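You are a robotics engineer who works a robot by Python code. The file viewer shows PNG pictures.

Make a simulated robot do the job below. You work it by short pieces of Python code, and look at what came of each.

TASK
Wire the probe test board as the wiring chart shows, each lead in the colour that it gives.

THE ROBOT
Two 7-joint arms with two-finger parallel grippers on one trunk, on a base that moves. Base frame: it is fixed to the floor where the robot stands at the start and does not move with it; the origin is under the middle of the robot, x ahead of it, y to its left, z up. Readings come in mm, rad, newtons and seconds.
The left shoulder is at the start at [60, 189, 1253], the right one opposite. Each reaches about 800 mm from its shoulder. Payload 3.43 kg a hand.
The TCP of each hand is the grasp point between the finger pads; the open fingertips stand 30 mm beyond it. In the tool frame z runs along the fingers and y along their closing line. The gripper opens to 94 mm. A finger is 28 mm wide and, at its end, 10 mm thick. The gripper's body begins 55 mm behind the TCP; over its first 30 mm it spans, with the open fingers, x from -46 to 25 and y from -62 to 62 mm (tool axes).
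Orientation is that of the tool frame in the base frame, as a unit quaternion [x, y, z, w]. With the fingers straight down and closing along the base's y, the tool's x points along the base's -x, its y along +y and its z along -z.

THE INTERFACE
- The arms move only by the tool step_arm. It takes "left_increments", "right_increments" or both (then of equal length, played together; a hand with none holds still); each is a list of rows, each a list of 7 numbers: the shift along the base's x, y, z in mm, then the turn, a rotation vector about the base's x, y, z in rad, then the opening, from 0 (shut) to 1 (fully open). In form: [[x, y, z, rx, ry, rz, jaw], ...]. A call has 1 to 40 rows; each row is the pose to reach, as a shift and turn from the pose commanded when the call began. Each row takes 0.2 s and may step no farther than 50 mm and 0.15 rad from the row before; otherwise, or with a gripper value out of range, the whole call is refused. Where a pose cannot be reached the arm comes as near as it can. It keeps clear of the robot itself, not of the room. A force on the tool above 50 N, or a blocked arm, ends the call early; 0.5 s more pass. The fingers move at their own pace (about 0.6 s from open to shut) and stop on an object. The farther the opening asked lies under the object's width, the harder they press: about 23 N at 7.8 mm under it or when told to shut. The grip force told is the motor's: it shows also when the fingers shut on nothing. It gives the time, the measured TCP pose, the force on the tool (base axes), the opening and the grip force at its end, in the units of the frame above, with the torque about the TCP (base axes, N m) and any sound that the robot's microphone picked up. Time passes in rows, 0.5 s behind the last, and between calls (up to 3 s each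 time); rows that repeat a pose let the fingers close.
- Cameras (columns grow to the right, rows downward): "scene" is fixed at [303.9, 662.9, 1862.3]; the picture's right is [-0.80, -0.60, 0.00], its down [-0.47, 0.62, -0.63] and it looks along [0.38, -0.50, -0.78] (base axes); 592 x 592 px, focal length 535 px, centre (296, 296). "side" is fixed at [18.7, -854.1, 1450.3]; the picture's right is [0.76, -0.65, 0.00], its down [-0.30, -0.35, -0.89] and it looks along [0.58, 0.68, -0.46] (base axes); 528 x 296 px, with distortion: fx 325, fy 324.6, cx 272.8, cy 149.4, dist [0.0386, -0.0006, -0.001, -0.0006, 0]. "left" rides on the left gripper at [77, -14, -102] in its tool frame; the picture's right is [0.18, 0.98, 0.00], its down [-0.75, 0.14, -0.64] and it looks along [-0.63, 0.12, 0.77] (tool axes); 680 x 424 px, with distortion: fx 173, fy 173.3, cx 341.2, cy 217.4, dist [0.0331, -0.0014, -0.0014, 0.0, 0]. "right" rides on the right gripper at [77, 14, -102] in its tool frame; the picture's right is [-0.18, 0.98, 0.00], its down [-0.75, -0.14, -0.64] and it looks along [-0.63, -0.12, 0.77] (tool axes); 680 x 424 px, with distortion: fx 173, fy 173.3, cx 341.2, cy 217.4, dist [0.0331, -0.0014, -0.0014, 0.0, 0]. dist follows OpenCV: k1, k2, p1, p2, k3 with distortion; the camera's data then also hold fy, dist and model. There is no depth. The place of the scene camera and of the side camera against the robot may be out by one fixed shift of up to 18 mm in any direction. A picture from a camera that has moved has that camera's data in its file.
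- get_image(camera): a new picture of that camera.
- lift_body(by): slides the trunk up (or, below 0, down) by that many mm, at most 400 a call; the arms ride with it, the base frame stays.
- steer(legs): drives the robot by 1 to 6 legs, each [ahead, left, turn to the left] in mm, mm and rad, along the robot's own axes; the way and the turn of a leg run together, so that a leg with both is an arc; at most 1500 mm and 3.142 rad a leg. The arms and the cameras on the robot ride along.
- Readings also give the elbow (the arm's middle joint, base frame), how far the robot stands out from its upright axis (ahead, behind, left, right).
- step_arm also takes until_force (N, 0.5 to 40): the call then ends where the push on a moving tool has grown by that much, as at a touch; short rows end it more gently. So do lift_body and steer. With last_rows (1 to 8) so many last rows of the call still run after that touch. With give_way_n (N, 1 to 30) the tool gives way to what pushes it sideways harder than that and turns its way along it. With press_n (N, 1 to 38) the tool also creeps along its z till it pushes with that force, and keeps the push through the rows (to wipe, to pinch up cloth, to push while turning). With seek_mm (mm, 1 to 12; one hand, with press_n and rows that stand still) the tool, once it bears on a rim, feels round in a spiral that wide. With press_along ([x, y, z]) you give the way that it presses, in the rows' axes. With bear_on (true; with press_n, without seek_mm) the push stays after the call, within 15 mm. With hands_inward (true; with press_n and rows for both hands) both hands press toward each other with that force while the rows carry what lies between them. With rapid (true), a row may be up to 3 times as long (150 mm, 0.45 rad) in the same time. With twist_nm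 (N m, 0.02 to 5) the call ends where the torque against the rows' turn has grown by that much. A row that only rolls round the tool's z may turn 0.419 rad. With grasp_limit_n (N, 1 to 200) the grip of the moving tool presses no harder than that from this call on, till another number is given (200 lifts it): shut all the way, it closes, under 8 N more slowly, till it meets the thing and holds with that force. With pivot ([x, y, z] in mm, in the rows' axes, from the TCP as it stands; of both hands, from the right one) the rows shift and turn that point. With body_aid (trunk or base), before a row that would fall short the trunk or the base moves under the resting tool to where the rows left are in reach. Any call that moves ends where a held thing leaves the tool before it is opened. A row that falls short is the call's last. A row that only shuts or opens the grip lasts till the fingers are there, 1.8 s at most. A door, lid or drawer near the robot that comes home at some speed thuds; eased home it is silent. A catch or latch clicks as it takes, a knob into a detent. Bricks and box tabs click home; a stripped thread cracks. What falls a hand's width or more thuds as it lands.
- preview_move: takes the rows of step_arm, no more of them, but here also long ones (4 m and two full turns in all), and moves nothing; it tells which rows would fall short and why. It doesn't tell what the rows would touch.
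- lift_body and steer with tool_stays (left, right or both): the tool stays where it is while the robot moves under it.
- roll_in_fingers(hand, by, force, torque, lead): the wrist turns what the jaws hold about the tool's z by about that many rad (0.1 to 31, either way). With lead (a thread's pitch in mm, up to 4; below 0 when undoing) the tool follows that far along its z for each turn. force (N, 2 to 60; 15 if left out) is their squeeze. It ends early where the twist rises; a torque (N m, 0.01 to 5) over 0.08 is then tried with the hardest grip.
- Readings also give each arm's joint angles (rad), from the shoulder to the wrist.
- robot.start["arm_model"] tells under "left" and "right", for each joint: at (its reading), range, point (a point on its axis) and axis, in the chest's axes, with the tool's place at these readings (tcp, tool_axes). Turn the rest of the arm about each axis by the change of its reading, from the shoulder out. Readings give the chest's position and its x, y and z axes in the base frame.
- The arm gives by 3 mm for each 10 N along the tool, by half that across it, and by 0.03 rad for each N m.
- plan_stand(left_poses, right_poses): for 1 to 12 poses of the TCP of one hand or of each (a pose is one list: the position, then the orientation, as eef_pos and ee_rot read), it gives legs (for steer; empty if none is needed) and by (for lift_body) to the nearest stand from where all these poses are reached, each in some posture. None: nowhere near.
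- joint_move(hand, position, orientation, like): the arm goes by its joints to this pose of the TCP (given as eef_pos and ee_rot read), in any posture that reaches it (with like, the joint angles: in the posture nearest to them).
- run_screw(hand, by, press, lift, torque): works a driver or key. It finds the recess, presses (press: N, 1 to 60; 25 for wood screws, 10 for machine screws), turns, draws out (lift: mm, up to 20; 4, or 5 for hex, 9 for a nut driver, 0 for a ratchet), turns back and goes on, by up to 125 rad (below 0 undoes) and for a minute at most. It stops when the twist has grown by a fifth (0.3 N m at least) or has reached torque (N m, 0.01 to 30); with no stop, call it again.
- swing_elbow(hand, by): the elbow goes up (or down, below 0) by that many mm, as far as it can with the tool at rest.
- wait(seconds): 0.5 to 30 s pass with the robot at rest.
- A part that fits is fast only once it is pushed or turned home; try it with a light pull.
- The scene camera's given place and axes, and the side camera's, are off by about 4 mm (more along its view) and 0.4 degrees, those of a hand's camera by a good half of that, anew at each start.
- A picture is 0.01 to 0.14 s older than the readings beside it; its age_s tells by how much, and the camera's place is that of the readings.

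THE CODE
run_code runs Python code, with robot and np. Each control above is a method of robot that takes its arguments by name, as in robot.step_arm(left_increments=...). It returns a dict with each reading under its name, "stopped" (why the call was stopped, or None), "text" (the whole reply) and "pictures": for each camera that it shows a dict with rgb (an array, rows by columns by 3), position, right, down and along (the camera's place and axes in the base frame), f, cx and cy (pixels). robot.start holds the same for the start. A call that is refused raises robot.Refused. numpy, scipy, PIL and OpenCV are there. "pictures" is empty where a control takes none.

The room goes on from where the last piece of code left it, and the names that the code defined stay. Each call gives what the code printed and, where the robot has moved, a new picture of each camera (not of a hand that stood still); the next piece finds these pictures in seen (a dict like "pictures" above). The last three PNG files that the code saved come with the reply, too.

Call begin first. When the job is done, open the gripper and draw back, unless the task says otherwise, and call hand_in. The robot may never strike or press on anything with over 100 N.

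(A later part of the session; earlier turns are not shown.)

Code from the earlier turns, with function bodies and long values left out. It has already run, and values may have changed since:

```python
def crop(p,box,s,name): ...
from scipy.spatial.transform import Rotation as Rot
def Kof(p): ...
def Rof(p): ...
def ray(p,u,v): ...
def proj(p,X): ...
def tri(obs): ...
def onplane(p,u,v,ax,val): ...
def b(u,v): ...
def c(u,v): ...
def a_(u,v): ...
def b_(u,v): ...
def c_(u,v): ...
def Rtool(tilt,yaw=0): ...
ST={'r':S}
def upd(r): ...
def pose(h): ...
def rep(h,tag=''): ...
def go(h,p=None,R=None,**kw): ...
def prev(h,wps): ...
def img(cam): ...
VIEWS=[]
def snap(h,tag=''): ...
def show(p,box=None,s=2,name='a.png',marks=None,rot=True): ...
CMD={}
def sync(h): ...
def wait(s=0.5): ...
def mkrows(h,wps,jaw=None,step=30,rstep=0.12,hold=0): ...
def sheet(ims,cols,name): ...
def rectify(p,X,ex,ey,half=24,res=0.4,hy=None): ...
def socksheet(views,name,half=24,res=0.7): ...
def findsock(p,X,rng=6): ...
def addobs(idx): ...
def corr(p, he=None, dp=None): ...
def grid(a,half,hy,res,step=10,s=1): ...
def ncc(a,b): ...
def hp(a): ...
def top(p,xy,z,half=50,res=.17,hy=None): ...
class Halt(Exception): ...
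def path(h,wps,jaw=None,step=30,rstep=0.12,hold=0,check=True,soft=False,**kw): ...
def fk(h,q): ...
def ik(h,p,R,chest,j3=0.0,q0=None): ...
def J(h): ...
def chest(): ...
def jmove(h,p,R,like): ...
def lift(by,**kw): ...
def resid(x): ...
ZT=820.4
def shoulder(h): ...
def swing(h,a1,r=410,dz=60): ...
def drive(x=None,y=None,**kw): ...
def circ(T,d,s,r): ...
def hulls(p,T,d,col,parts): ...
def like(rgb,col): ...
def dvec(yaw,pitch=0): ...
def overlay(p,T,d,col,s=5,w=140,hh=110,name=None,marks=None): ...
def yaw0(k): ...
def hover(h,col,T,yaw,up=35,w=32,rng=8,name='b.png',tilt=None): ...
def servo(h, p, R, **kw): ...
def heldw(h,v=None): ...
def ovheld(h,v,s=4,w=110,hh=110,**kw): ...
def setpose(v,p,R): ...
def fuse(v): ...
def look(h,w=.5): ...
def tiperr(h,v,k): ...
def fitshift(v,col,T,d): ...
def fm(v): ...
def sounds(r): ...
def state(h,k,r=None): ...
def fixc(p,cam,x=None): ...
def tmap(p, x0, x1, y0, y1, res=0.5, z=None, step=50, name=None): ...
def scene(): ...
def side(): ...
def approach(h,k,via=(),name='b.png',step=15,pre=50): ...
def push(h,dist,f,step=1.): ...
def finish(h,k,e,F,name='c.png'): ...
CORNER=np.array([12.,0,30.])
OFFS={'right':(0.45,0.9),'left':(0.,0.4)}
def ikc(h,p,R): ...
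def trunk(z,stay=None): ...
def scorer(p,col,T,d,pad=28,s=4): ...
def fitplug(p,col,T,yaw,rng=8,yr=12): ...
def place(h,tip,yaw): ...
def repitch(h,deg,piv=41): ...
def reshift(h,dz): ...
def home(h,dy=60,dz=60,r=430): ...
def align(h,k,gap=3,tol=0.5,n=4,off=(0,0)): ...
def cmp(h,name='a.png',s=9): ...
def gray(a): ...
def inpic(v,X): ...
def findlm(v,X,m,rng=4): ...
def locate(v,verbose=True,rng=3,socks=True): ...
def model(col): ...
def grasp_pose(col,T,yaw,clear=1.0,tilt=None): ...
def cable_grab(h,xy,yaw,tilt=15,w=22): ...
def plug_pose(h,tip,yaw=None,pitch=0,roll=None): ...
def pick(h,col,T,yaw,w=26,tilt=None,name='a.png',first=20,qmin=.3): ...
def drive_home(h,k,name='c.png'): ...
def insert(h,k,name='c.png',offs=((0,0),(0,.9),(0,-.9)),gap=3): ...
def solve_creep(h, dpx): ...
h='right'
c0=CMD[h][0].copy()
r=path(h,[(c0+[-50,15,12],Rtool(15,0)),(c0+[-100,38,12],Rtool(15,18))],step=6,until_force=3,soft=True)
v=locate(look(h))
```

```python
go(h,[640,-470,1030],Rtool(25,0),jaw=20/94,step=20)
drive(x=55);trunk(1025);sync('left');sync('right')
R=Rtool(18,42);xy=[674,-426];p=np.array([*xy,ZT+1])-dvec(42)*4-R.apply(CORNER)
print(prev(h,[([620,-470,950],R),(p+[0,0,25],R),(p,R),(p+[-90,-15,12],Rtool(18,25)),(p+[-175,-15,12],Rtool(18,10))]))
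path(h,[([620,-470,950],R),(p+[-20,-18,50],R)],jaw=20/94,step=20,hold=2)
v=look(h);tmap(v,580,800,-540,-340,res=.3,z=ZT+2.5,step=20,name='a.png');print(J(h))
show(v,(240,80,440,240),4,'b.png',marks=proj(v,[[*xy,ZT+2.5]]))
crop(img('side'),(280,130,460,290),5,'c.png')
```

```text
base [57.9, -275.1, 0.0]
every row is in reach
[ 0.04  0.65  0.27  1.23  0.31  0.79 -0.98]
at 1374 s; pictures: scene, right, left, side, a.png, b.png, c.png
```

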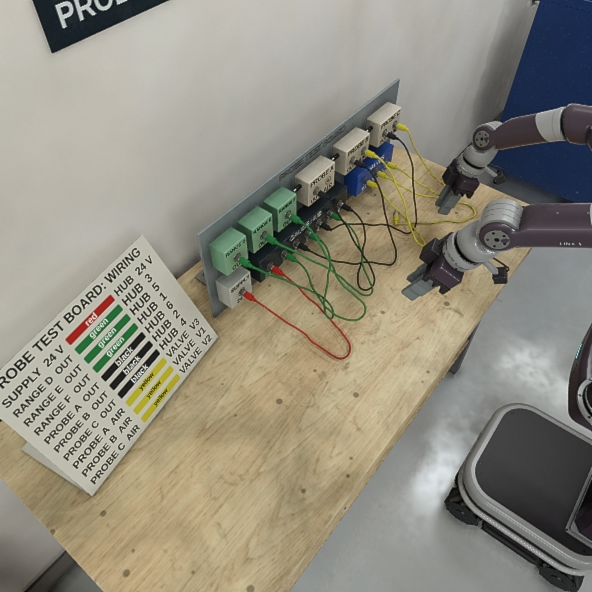

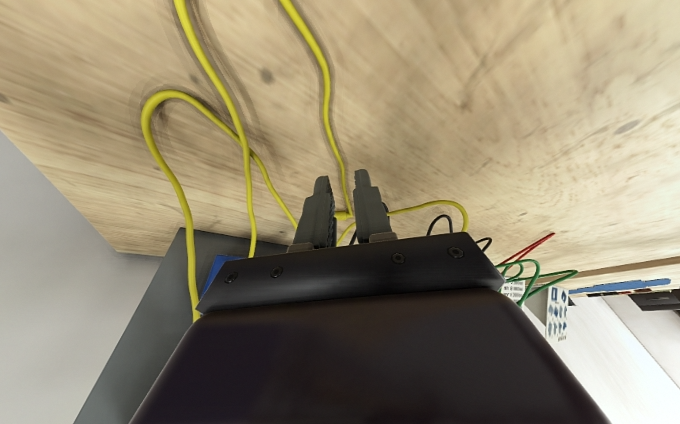

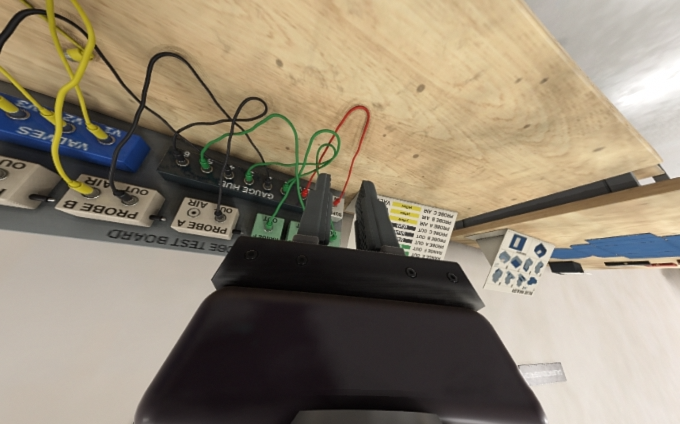

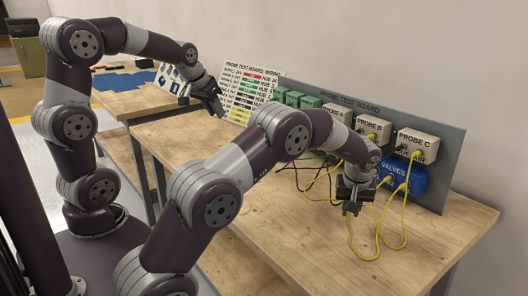

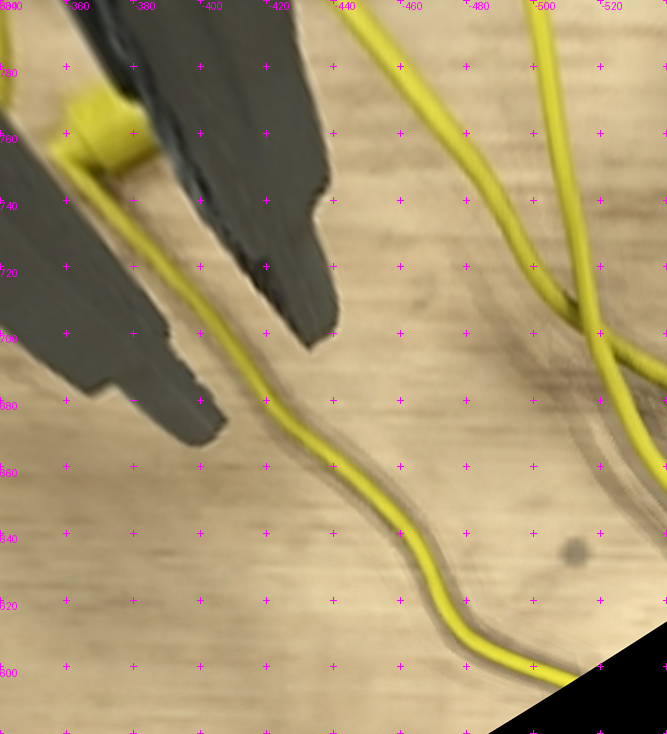

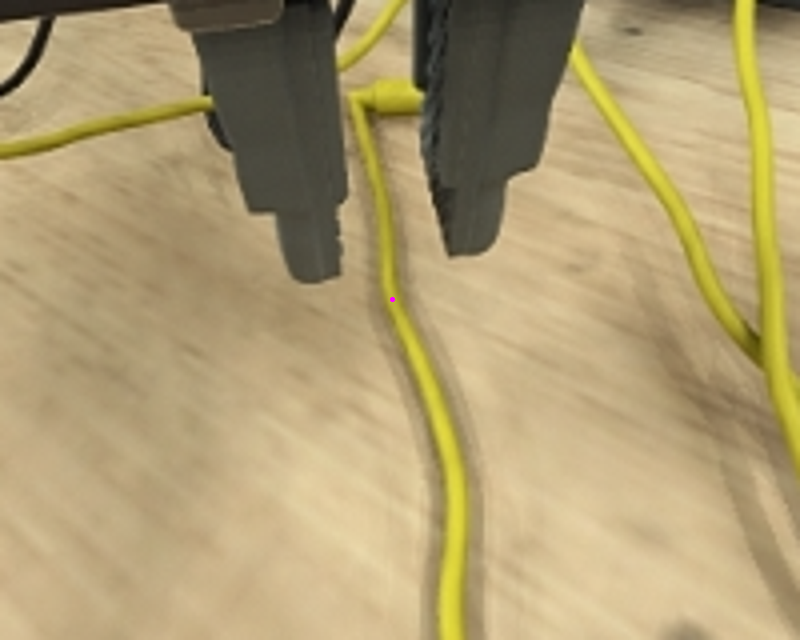

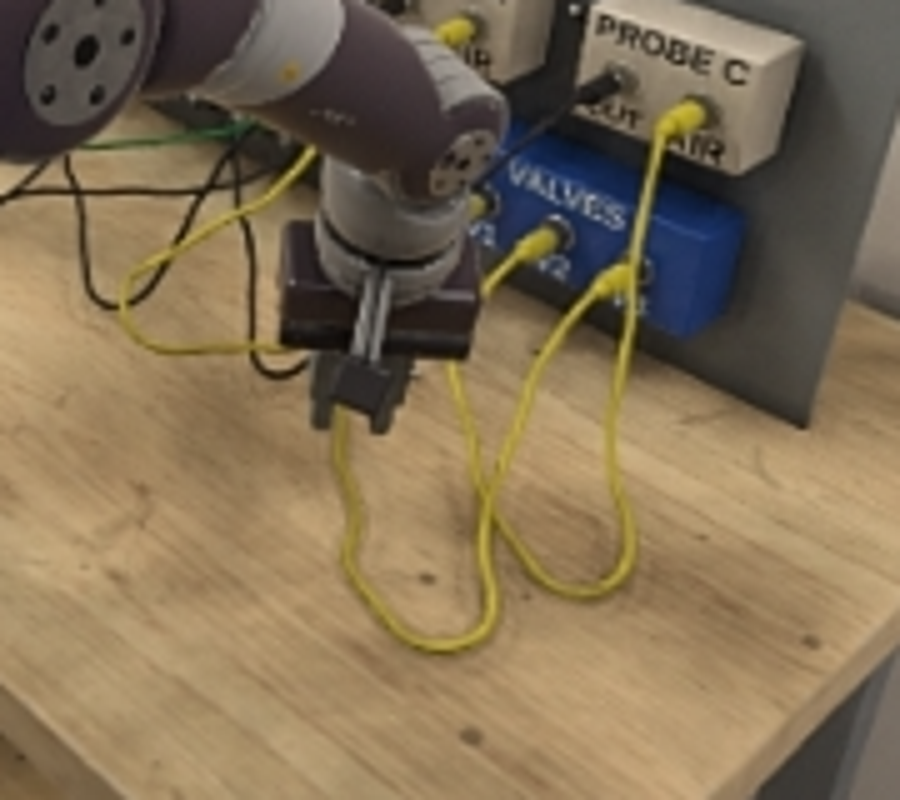

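```python
cable_grab(h,[674,-425.5],42,tilt=18,w=20)
c0=CMD[h][0].copy()
path(h,[(c0+[0,0,4],None),(c0+[-5,-2,12],None)],step=4,check=False)
r=path(h,[(c0+[-90,-25,12],Rtool(18,35)),(c0+[-175,-25,12],Rtool(18,30))],step=7,until_force=3,soft=True)
print(r['stopped'])
v=look(h);print(ST['r'][h+'_mean force'],ST['r'][h+'_gripper_width'],J(h))
tmap(v,430,800,-620,-320,res=.5,z=ZT+2.5,step=50,name='b.png')
crop(img('side'),(260,130,460,296),5,'a.png')
```

```text
off [-1.9  -1.   -0.22]
width 3.9
None
[-0.15, 0.13, -0.01] 3.9 [ 0.06  0.14  0.63  1.84  0.57  0.32 -1.11]
at 1391 s; pictures: scene, right, side, b.png, a.png
```

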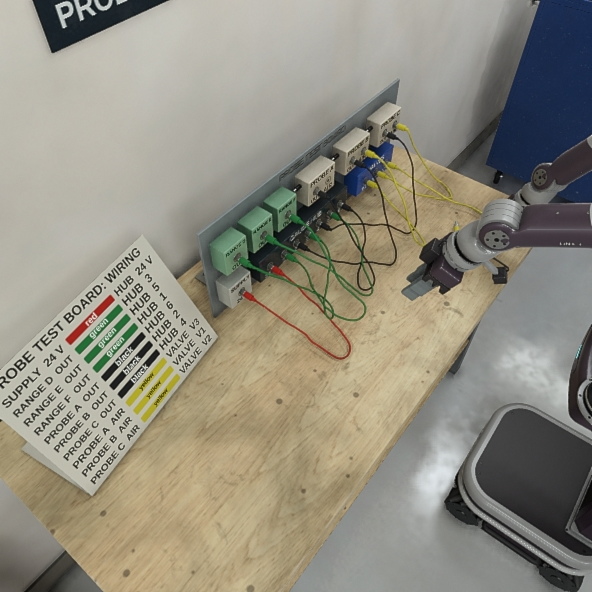

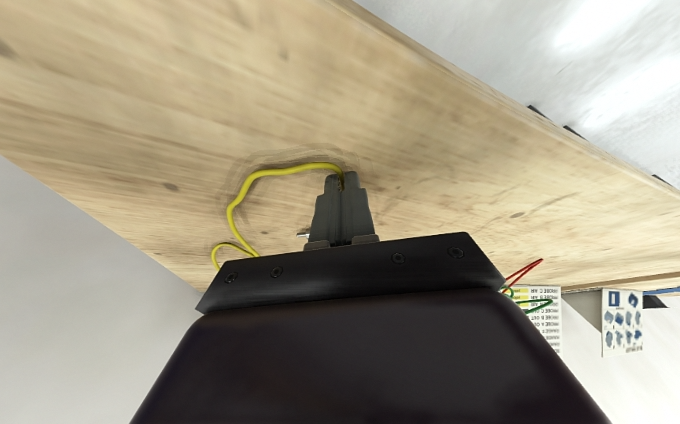

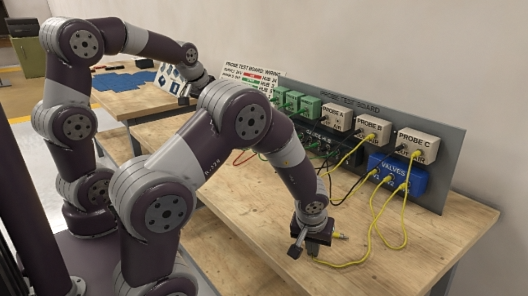

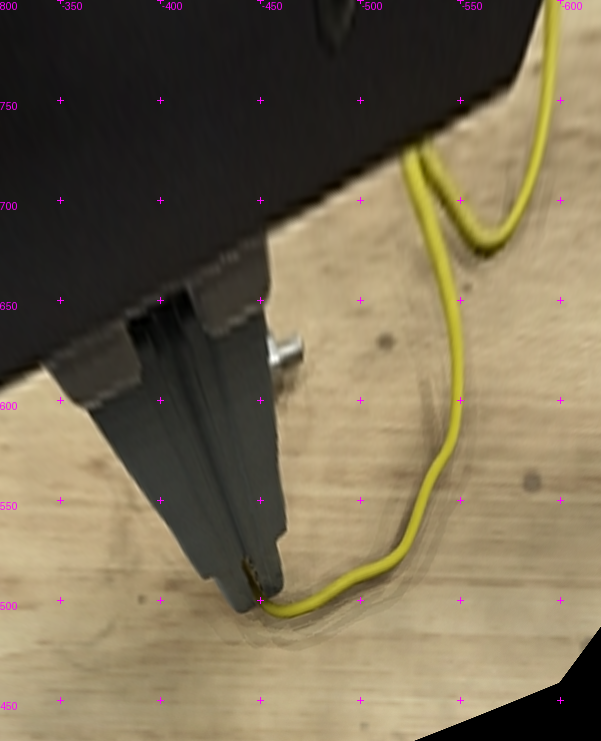

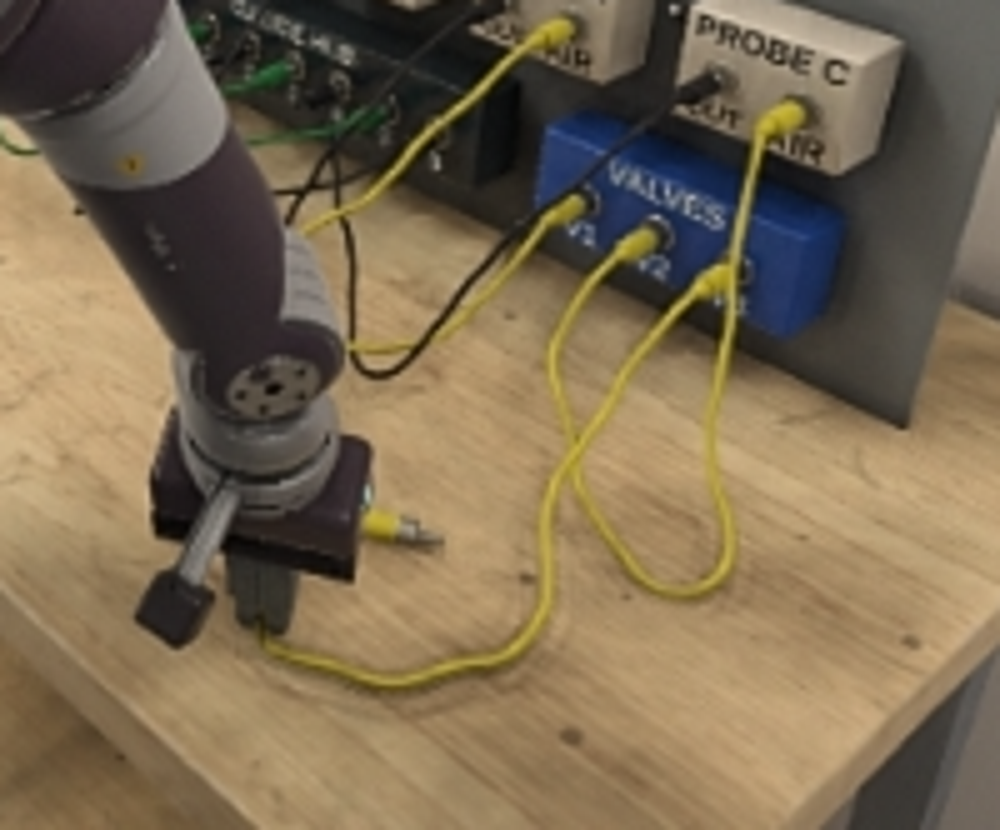

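```python
g=CMD[h][0]+CMD[h][1].apply([0,0,28])
R=Rtool(18,52)
go(h,g-R.apply([0,0,28]),R,step=6,rstep=.06)
go(h,CMD[h][0]+[0,0,-9],step=2,until_force=2.5,soft=True,check=False)
wait(3)
go(h,jaw=10/94,hold=2,check=False);go(h,jaw=22/94,hold=2,check=False)
go(h,CMD[h][0]+[0,0,45],step=10,check=False)
go(h,[560,-440,980],Rtool(22,0),jaw=0.6,step=20,hold=2)
v=locate(look(h));tmap(v,450,850,-620,-300,res=.45,z=ZT+5,step=50,name='b.png');V_a=v
crop(img('side'),(260,130,460,296),5,'a.png');print(J(h))
```

```text
locate 10 [0.5  2.01 0.56] rms 0.075
[-0.07  0.13  0.39  1.7  -0.05  0.54  0.1 ]
at 1403 s; pictures: scene, right, side, b.png, a.png
```

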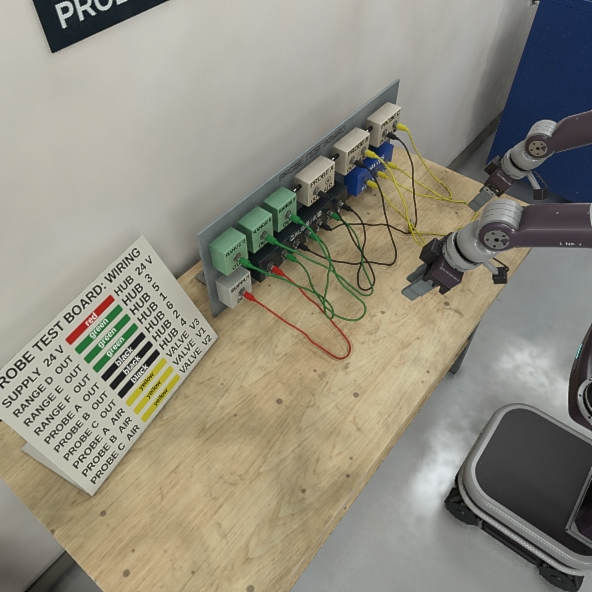

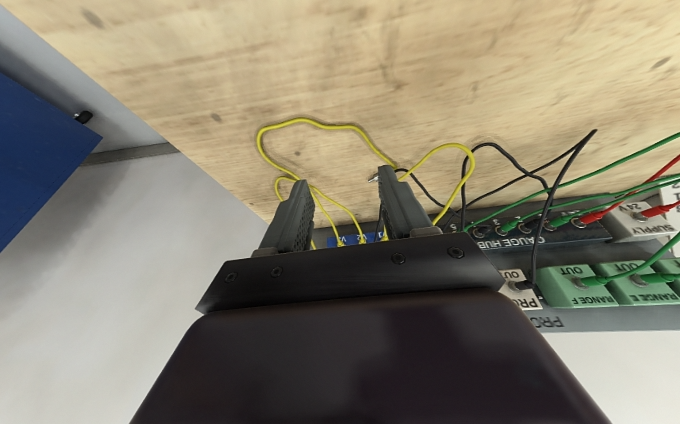

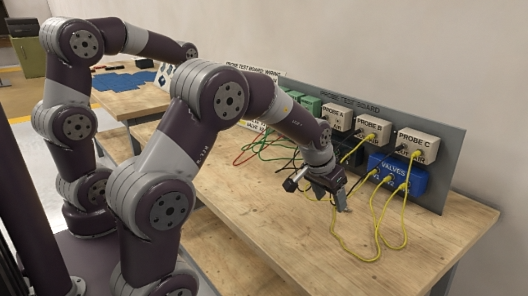

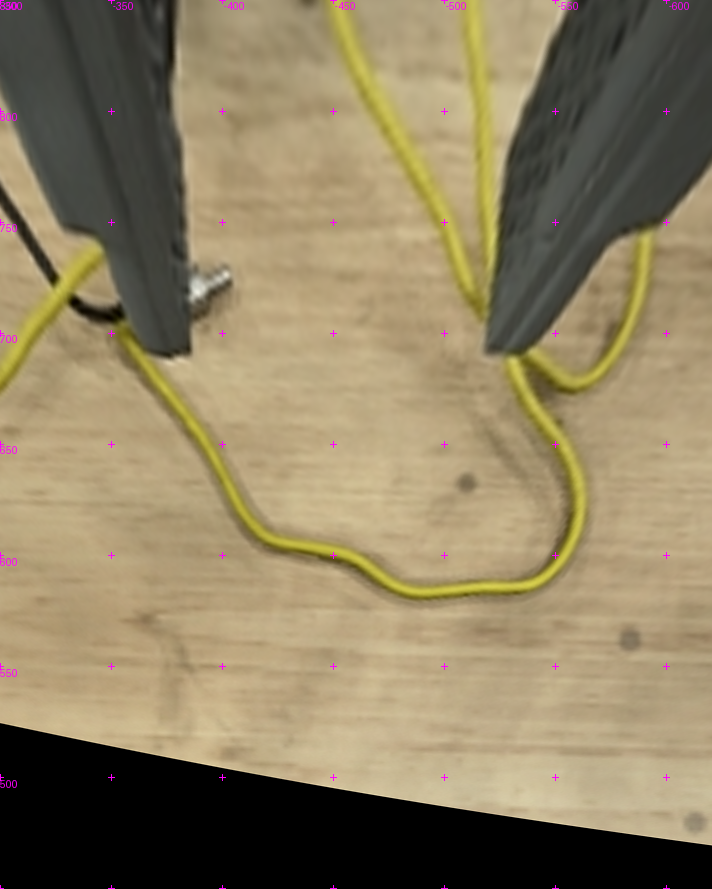

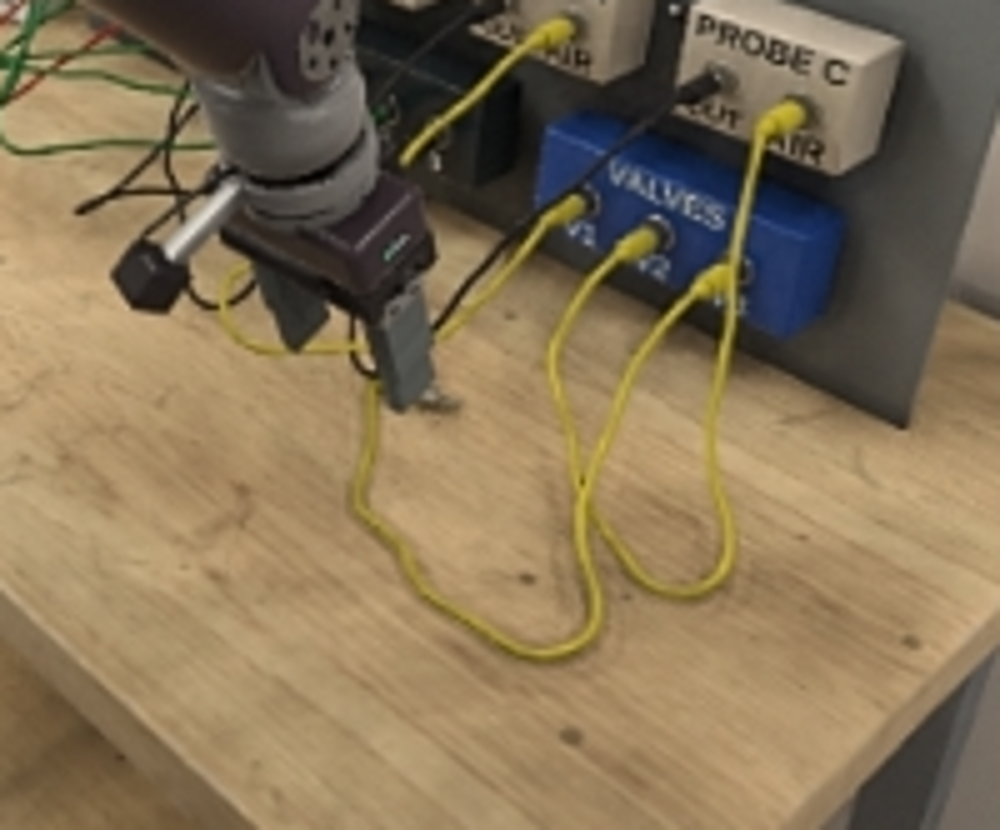

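```python
go(h,[540,-470,1050],Rtool(28,0),jaw=20/94,step=25)
drive(x=60,y=-390);sync('left');sync('right')
print(pose('left')[0],pose('right')[0],chest())
xy=[603,-440];R=Rtool(18,80);p=np.array([*xy,ZT+1])-dvec(80)*4-R.apply(CORNER)
print(prev('right',[([560,-520,960],Rtool(18,45)),(p+[0,0,45],R),(p,R),(p+[-90,-100,8],Rtool(18,90))]))
pl,Rl=grasp_pose('y',np.array([610,-460,828.]),-55)
print(prev('left',[([560,-330,980],Rl),(pl+[0,0,35],Rl),(pl,Rl)]))
print(model('y'))
```

```text
base [59.9, -392.0, -0.001]
[ 521.5 -104.8 1093.7] [ 539.6 -586.7 1050.4] [  59.  -390.9 1024.5]
every row is in reach
every row is in reach
{'tip': [(0, 2.6), (12, 2.6)], 'nut': [(12, 7.3), (22.5, 7.3)], 'body': [(22.5, 7.3), (43, 7.3)], 'boot': [(43, 5.1), (52, 3.3)], 'R': 7.5, 'ins': 12, 'corner': 37.8}
at 1407 s; pictures: scene, right, left, side
```

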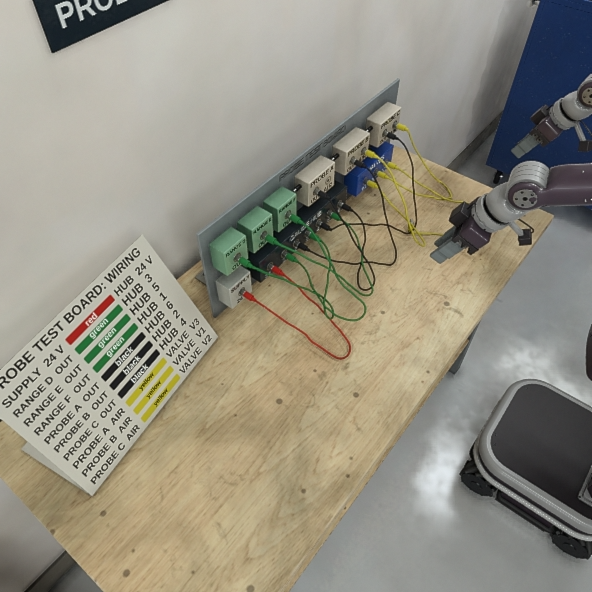

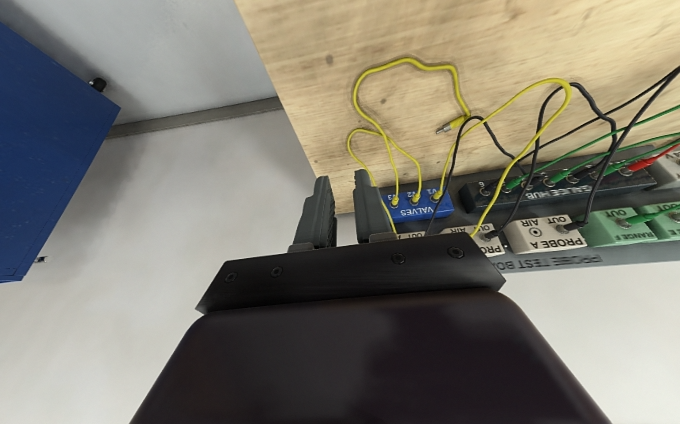

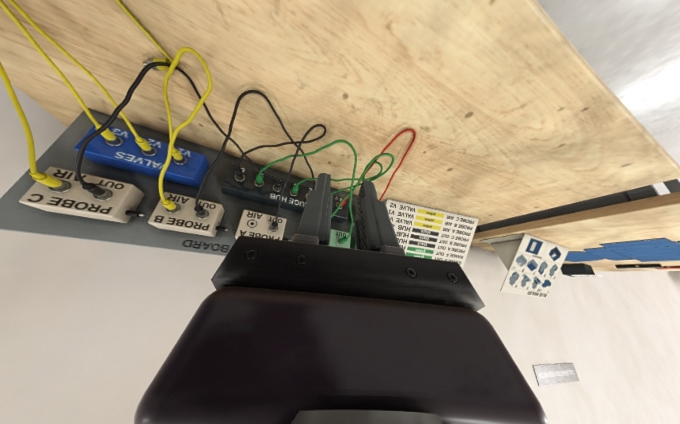

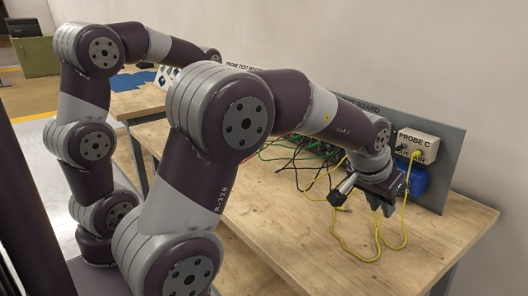

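```python
h='right'
path(h,[([560,-520,960],Rtool(18,45)),(p+[-3,-20,50],R)],step=25,hold=2)
v=look(h);tmap(v,520,760,-580,-330,res=.3,z=ZT+2.5,step=20,name='a.png');print(J(h))
show(v,(240,80,440,240),4,'b.png',marks=proj(v,[[*xy,ZT+2.5]]))
```

```text
[-0.12  0.56  0.36  1.27  0.39  0.9  -1.52]
at 1411 s; pictures: scene, right, side, a.png, b.png
```

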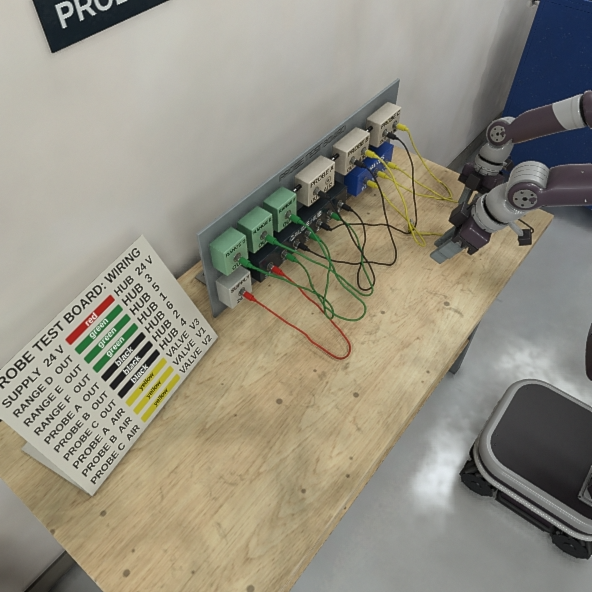

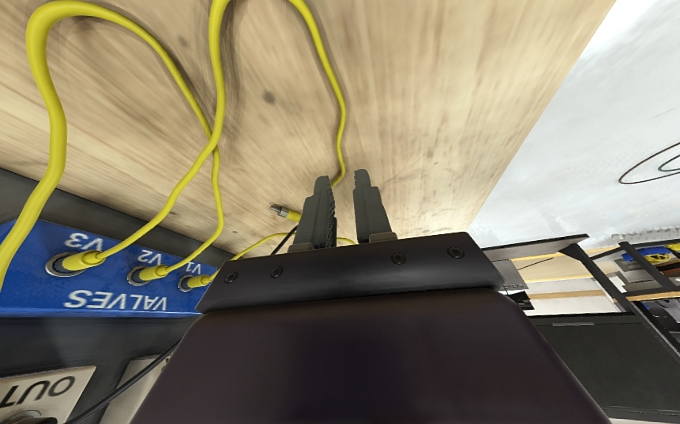

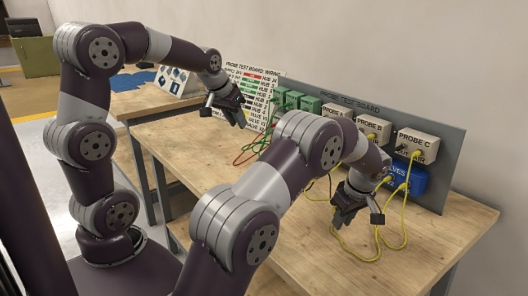

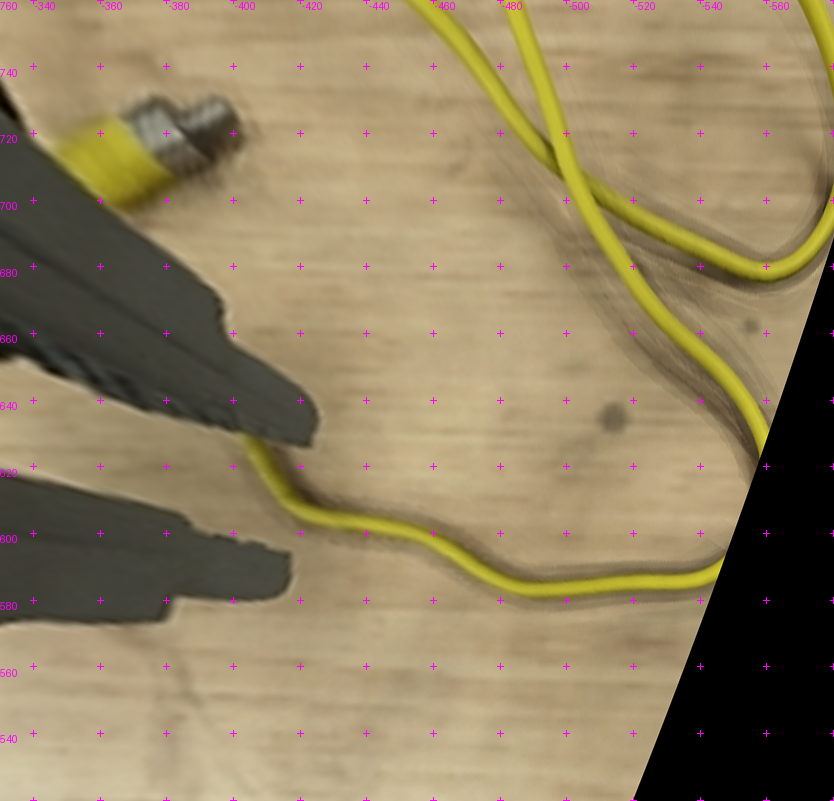

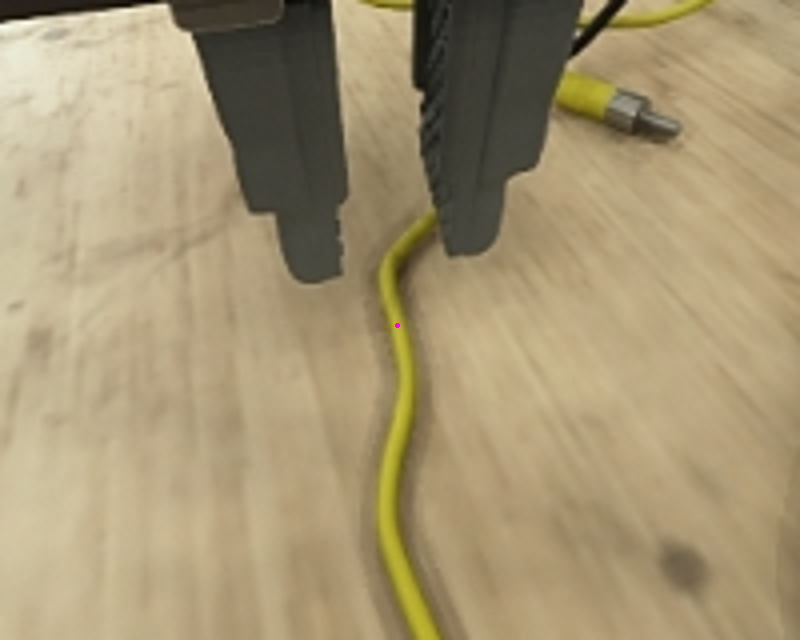

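```python
cable_grab(h,[602,-444],80,tilt=18,w=20)
c0=CMD[h][0].copy();g0=c0+CMD[h][1].apply([0,0,28])
def gp(xy,z,yaw):
    R=Rtool(18,yaw);return np.array([xy[0],xy[1],g0[2]+z])-R.apply([0,0,28]),R
path(h,[(c0+[0,0,4],None),(c0+[-3,-3,9],None)],step=4,check=False)
r=path(h,[gp([550,-480],9,90),gp([515,-525],7,105)],step=7,until_force=3,soft=True)
print(r['stopped'])
v=look(h);print(ST['r'][h+'_mean force'],ST['r'][h+'_gripper_width'],J(h))
go('left',[520,-270,1010],Rtool(25,-35),jaw=.5,step=25,hold=2)
v=locate(look('left'));tmap(v,430,800,-620,-250,res=.5,z=ZT+6,step=50,name='b.png');print(J('left'))
```

```text
off [ 2.54  1.63 -1.37]
width 4.1
None
[0.21, 0.2, -0.11] 4.1 [ 0.04  0.4   0.54  1.49  0.4   0.85 -2.15]
locate 10 [1.12 1.11 0.52] rms 0.075
[-0.06  0.    0.34  1.84  0.39  0.61 -0.82]
at 1429 s; pictures: scene, right, left, side, b.png
```

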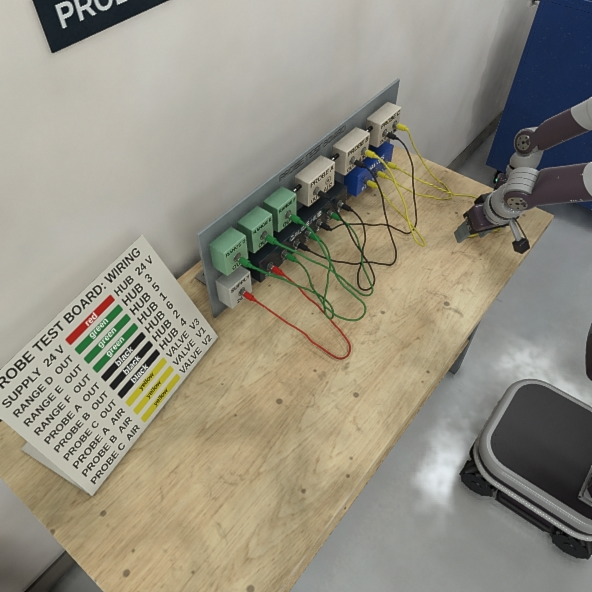

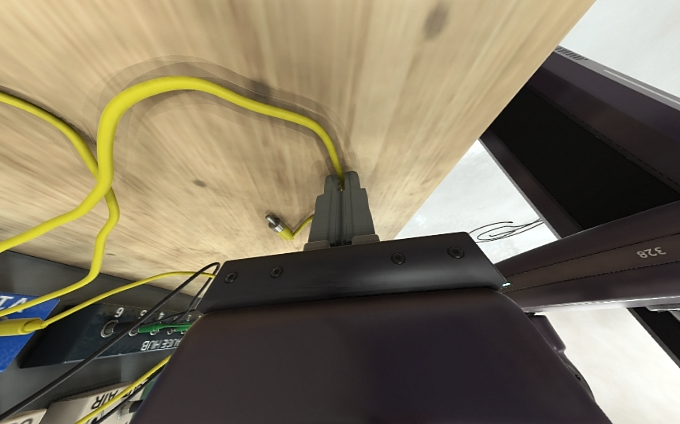

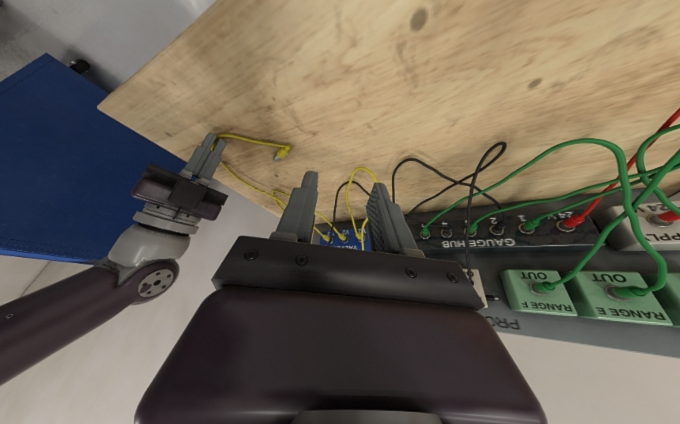

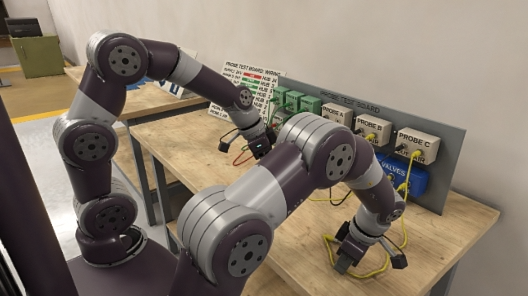

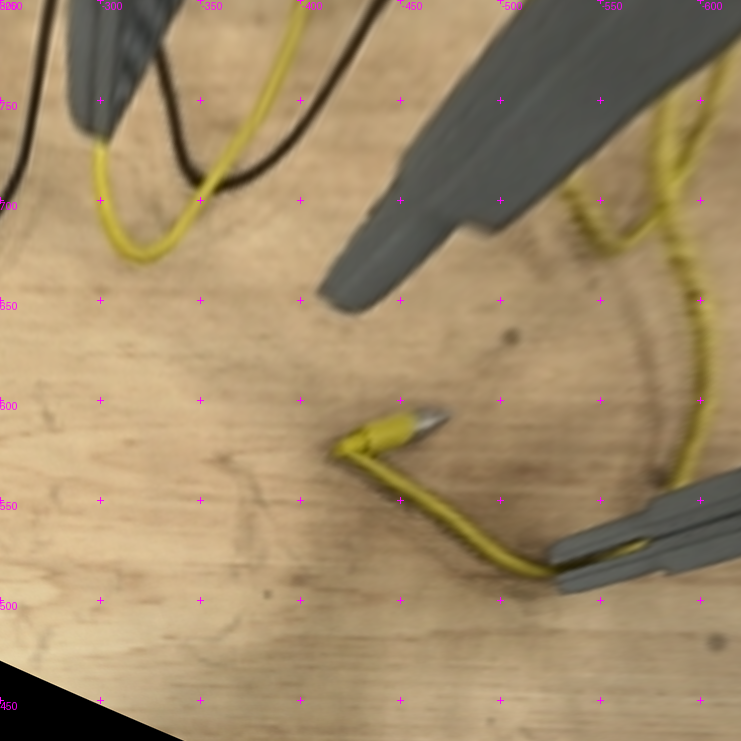

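```python
print(CORNER,OFFS)
h='left'
T,yw,q=fitplug(v,'y',[593,-471,828],-70,8);print(T,yw,q)
p,R=grasp_pose('y',T+dvec(yw)*12,yw)
print(prev(h,[(p+[0,0,40],R),(p,R)]))
```

```text
[12.  0. 30.] {'right': (0.35, 0.4), 'left': (0.1, -0.1)}
[ 589.86 -467.22  827.9 ] -71.48571078881633 0.47
every row is in reach
at 1429 s; pictures: scene, side
```

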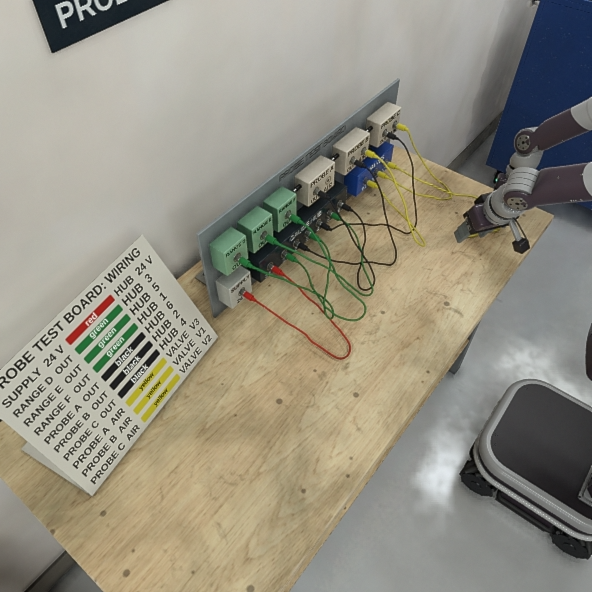

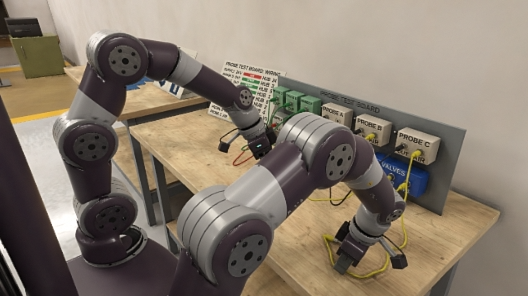

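```python
path(h,[(p+[-20,50,95],R)],jaw=26/94,step=25)
T,yw=hover(h,'y',T,yw,up=35,w=26)
v=corr(VIEWS[-1]);tmap(v,500,660,-540,-380,res=.25,z=ZT+5,step=20,name='a.png')
```

```text
fit [ 588.8  -469.73  827.9 ] -72.7 0.57 J [-0.33  0.53  0.4   1.38  0.59  0.64 -1.37]
at 1432 s; pictures: scene, left, side, b.png, a.png
```

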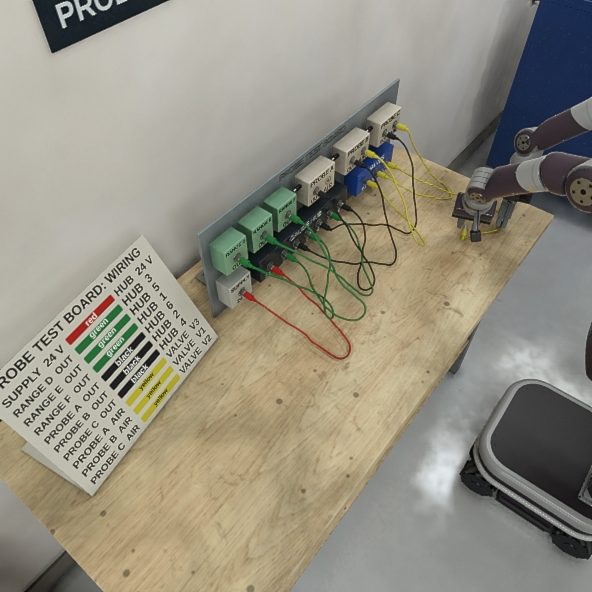

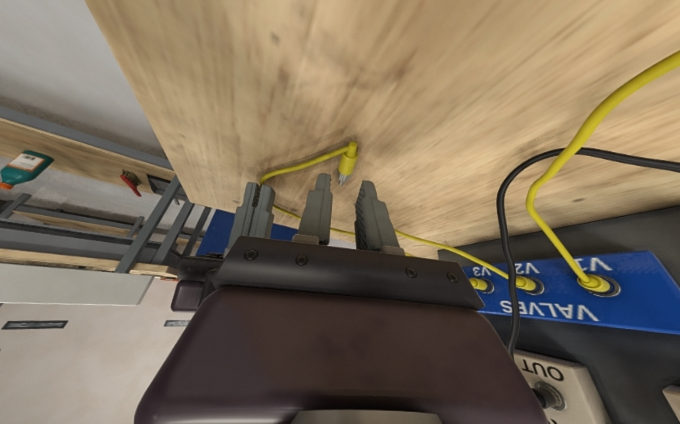

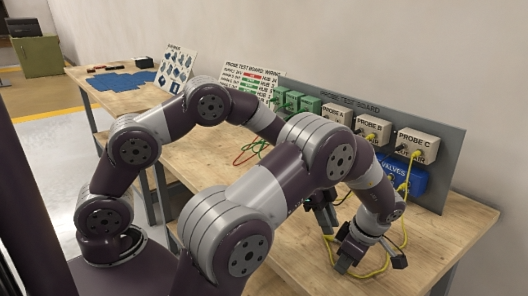

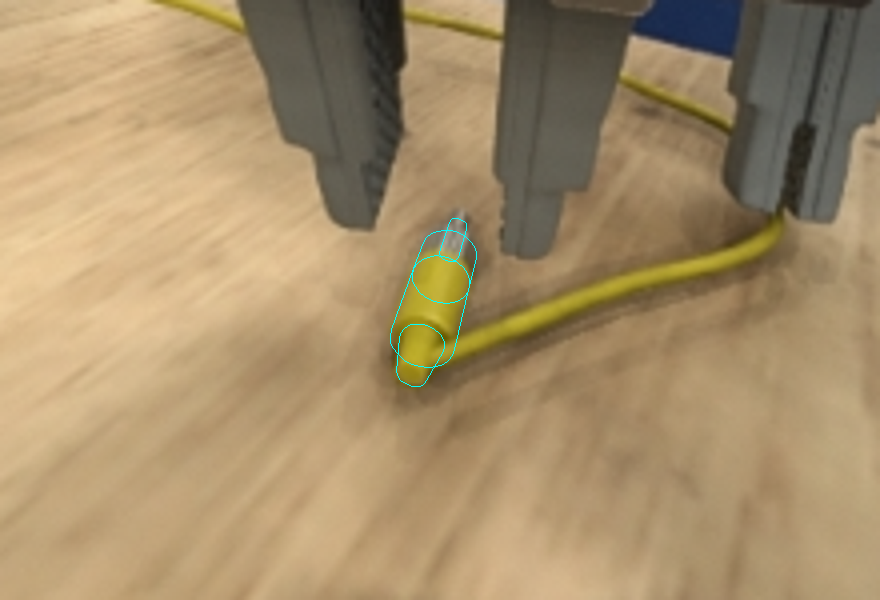

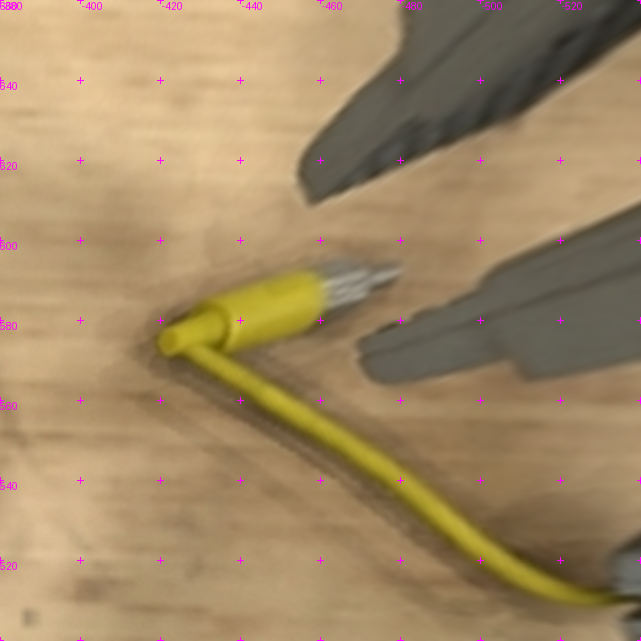

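```python
p,R=grasp_pose('y',T+dvec(yw)*12,yw)
servo(h,p+[0,0,18],R,jaw=22/94,step=10,hold=3);v=look(h)
T,yw,q=fitplug(v,'y',T,yw,4,6);print(T,yw,q)
p,R=grasp_pose('y',T+dvec(yw)*12,yw)
go(h,CMD[h][0]+(p-v['tcp'])+[0,0,15],R*v['Rt'].inv()*CMD[h][1],step=5,hold=2,check=False)
r=go(h,CMD[h][0]+[0,0,-10],step=3,until_force=3,soft=True,check=False)
if not r['stopped']: r=go(h,CMD[h][0]+[0,0,-10],step=.8,until_force=2.5,soft=True,check=False)
v0=look(h);print('off',v0['tcp']-p)
if (v0['tcp']-p)[2]>2.5: raise Halt('high')
go(h,jaw=0,hold=3,check=False);wait(.5);print('w',ST['r'][h+'_gripper_width'])
c0,R0=CMD[h][0].copy(),CMD[h][1];B=T-dvec(yw)*52
def rot(a,z):
    Q=Rot.from_euler('z',a,degrees=True);return B+Q.apply(c0-B)+[0,0,z],Q*R0
path(h,[rot(0,1.5),rot(0,4)],step=2,check=False)
path(h,[rot(a,4) for a in (15,30,45,58)],step=6,rstep=.08,hold=2)
v=look(h);print('w',ST['r'][h+'_gripper_width'],J(h),ST['r'][h+'_mean force'])
show(v,(240,80,440,240),4,'b.png')
```

```text
[ 588.82 -468.9   827.9 ] -72.86431929817431 0.55
off [ 0.2  -0.56 -0.11]
w 14.1
w 14.0 [-0.46  0.6   0.33  1.5  -0.3   0.3   0.47] [-1.14, -1.37, 0.08]
at 1445 s; pictures: scene, left, side, b.png
```

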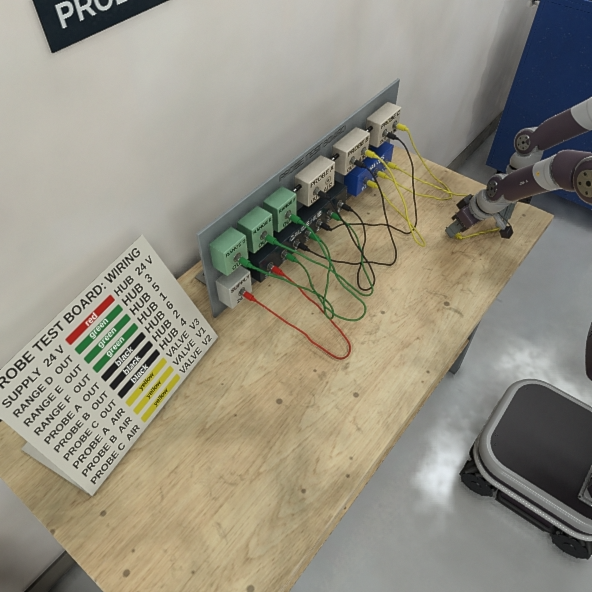

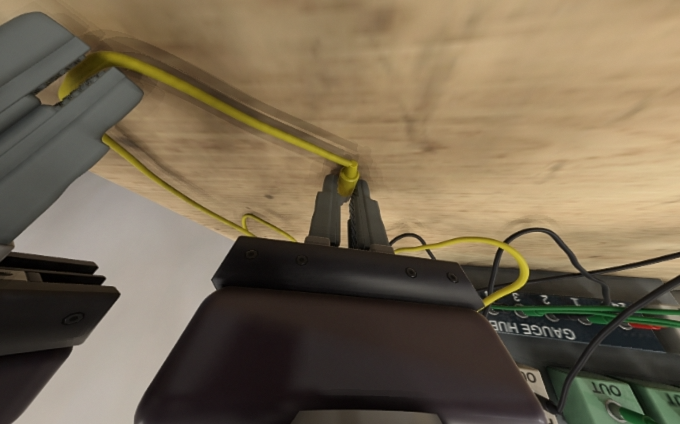

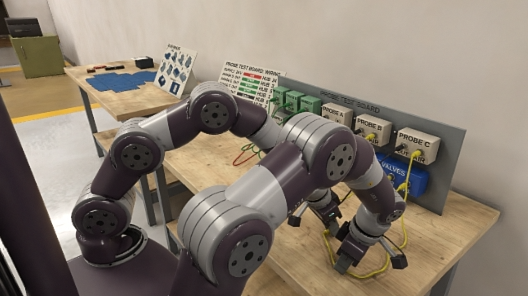

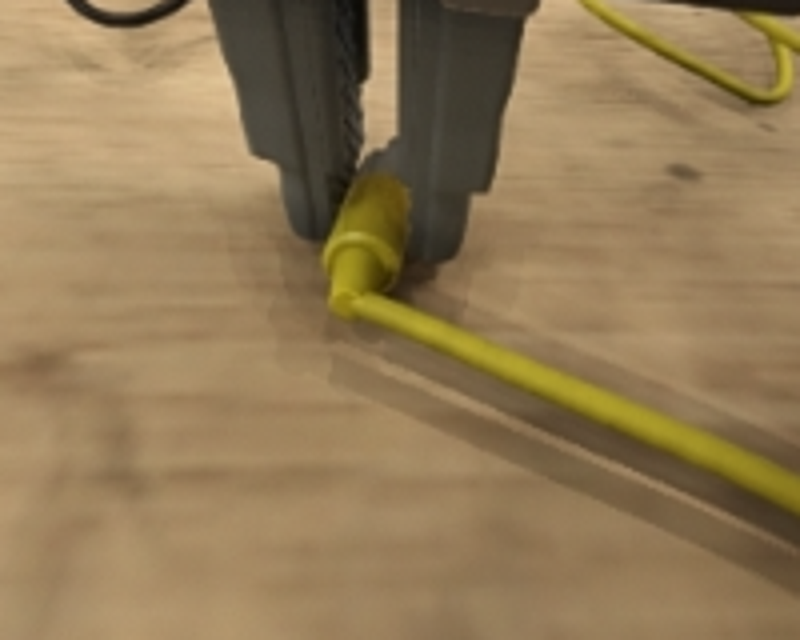

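```python
go(h,CMD[h][0]+[-2.5,-3.5,0],step=2,hold=2,check=False);wait(.5);print(ST['r'][h+'_mean force'])
go(h,CMD[h][0]+[0,0,-8],step=.8,until_force=2.5,soft=True,check=False)
go(h,jaw=24/94,hold=2,check=False);go(h,CMD[h][0]+[0,0,35],step=8,check=False)
T=B+np.array([-2.5,-3.5,0])+dvec(yw+58)*52;yw=yw+58
T,yw=hover(h,'y',T,yw,up=35,w=26)
v=corr(VIEWS[-1]);tmap(v,500,660,-540,-380,res=.25,z=ZT+5,step=20,name='a.png')
```

```text
[-0.11, 0.21, -0.08]
fit [ 623.21 -436.22  827.9 ] -17.4 0.52 J [-0.48  0.49  0.33  1.56 -0.29  0.34  0.48]
at 1452 s; pictures: scene, left, side, b.png, a.png
```

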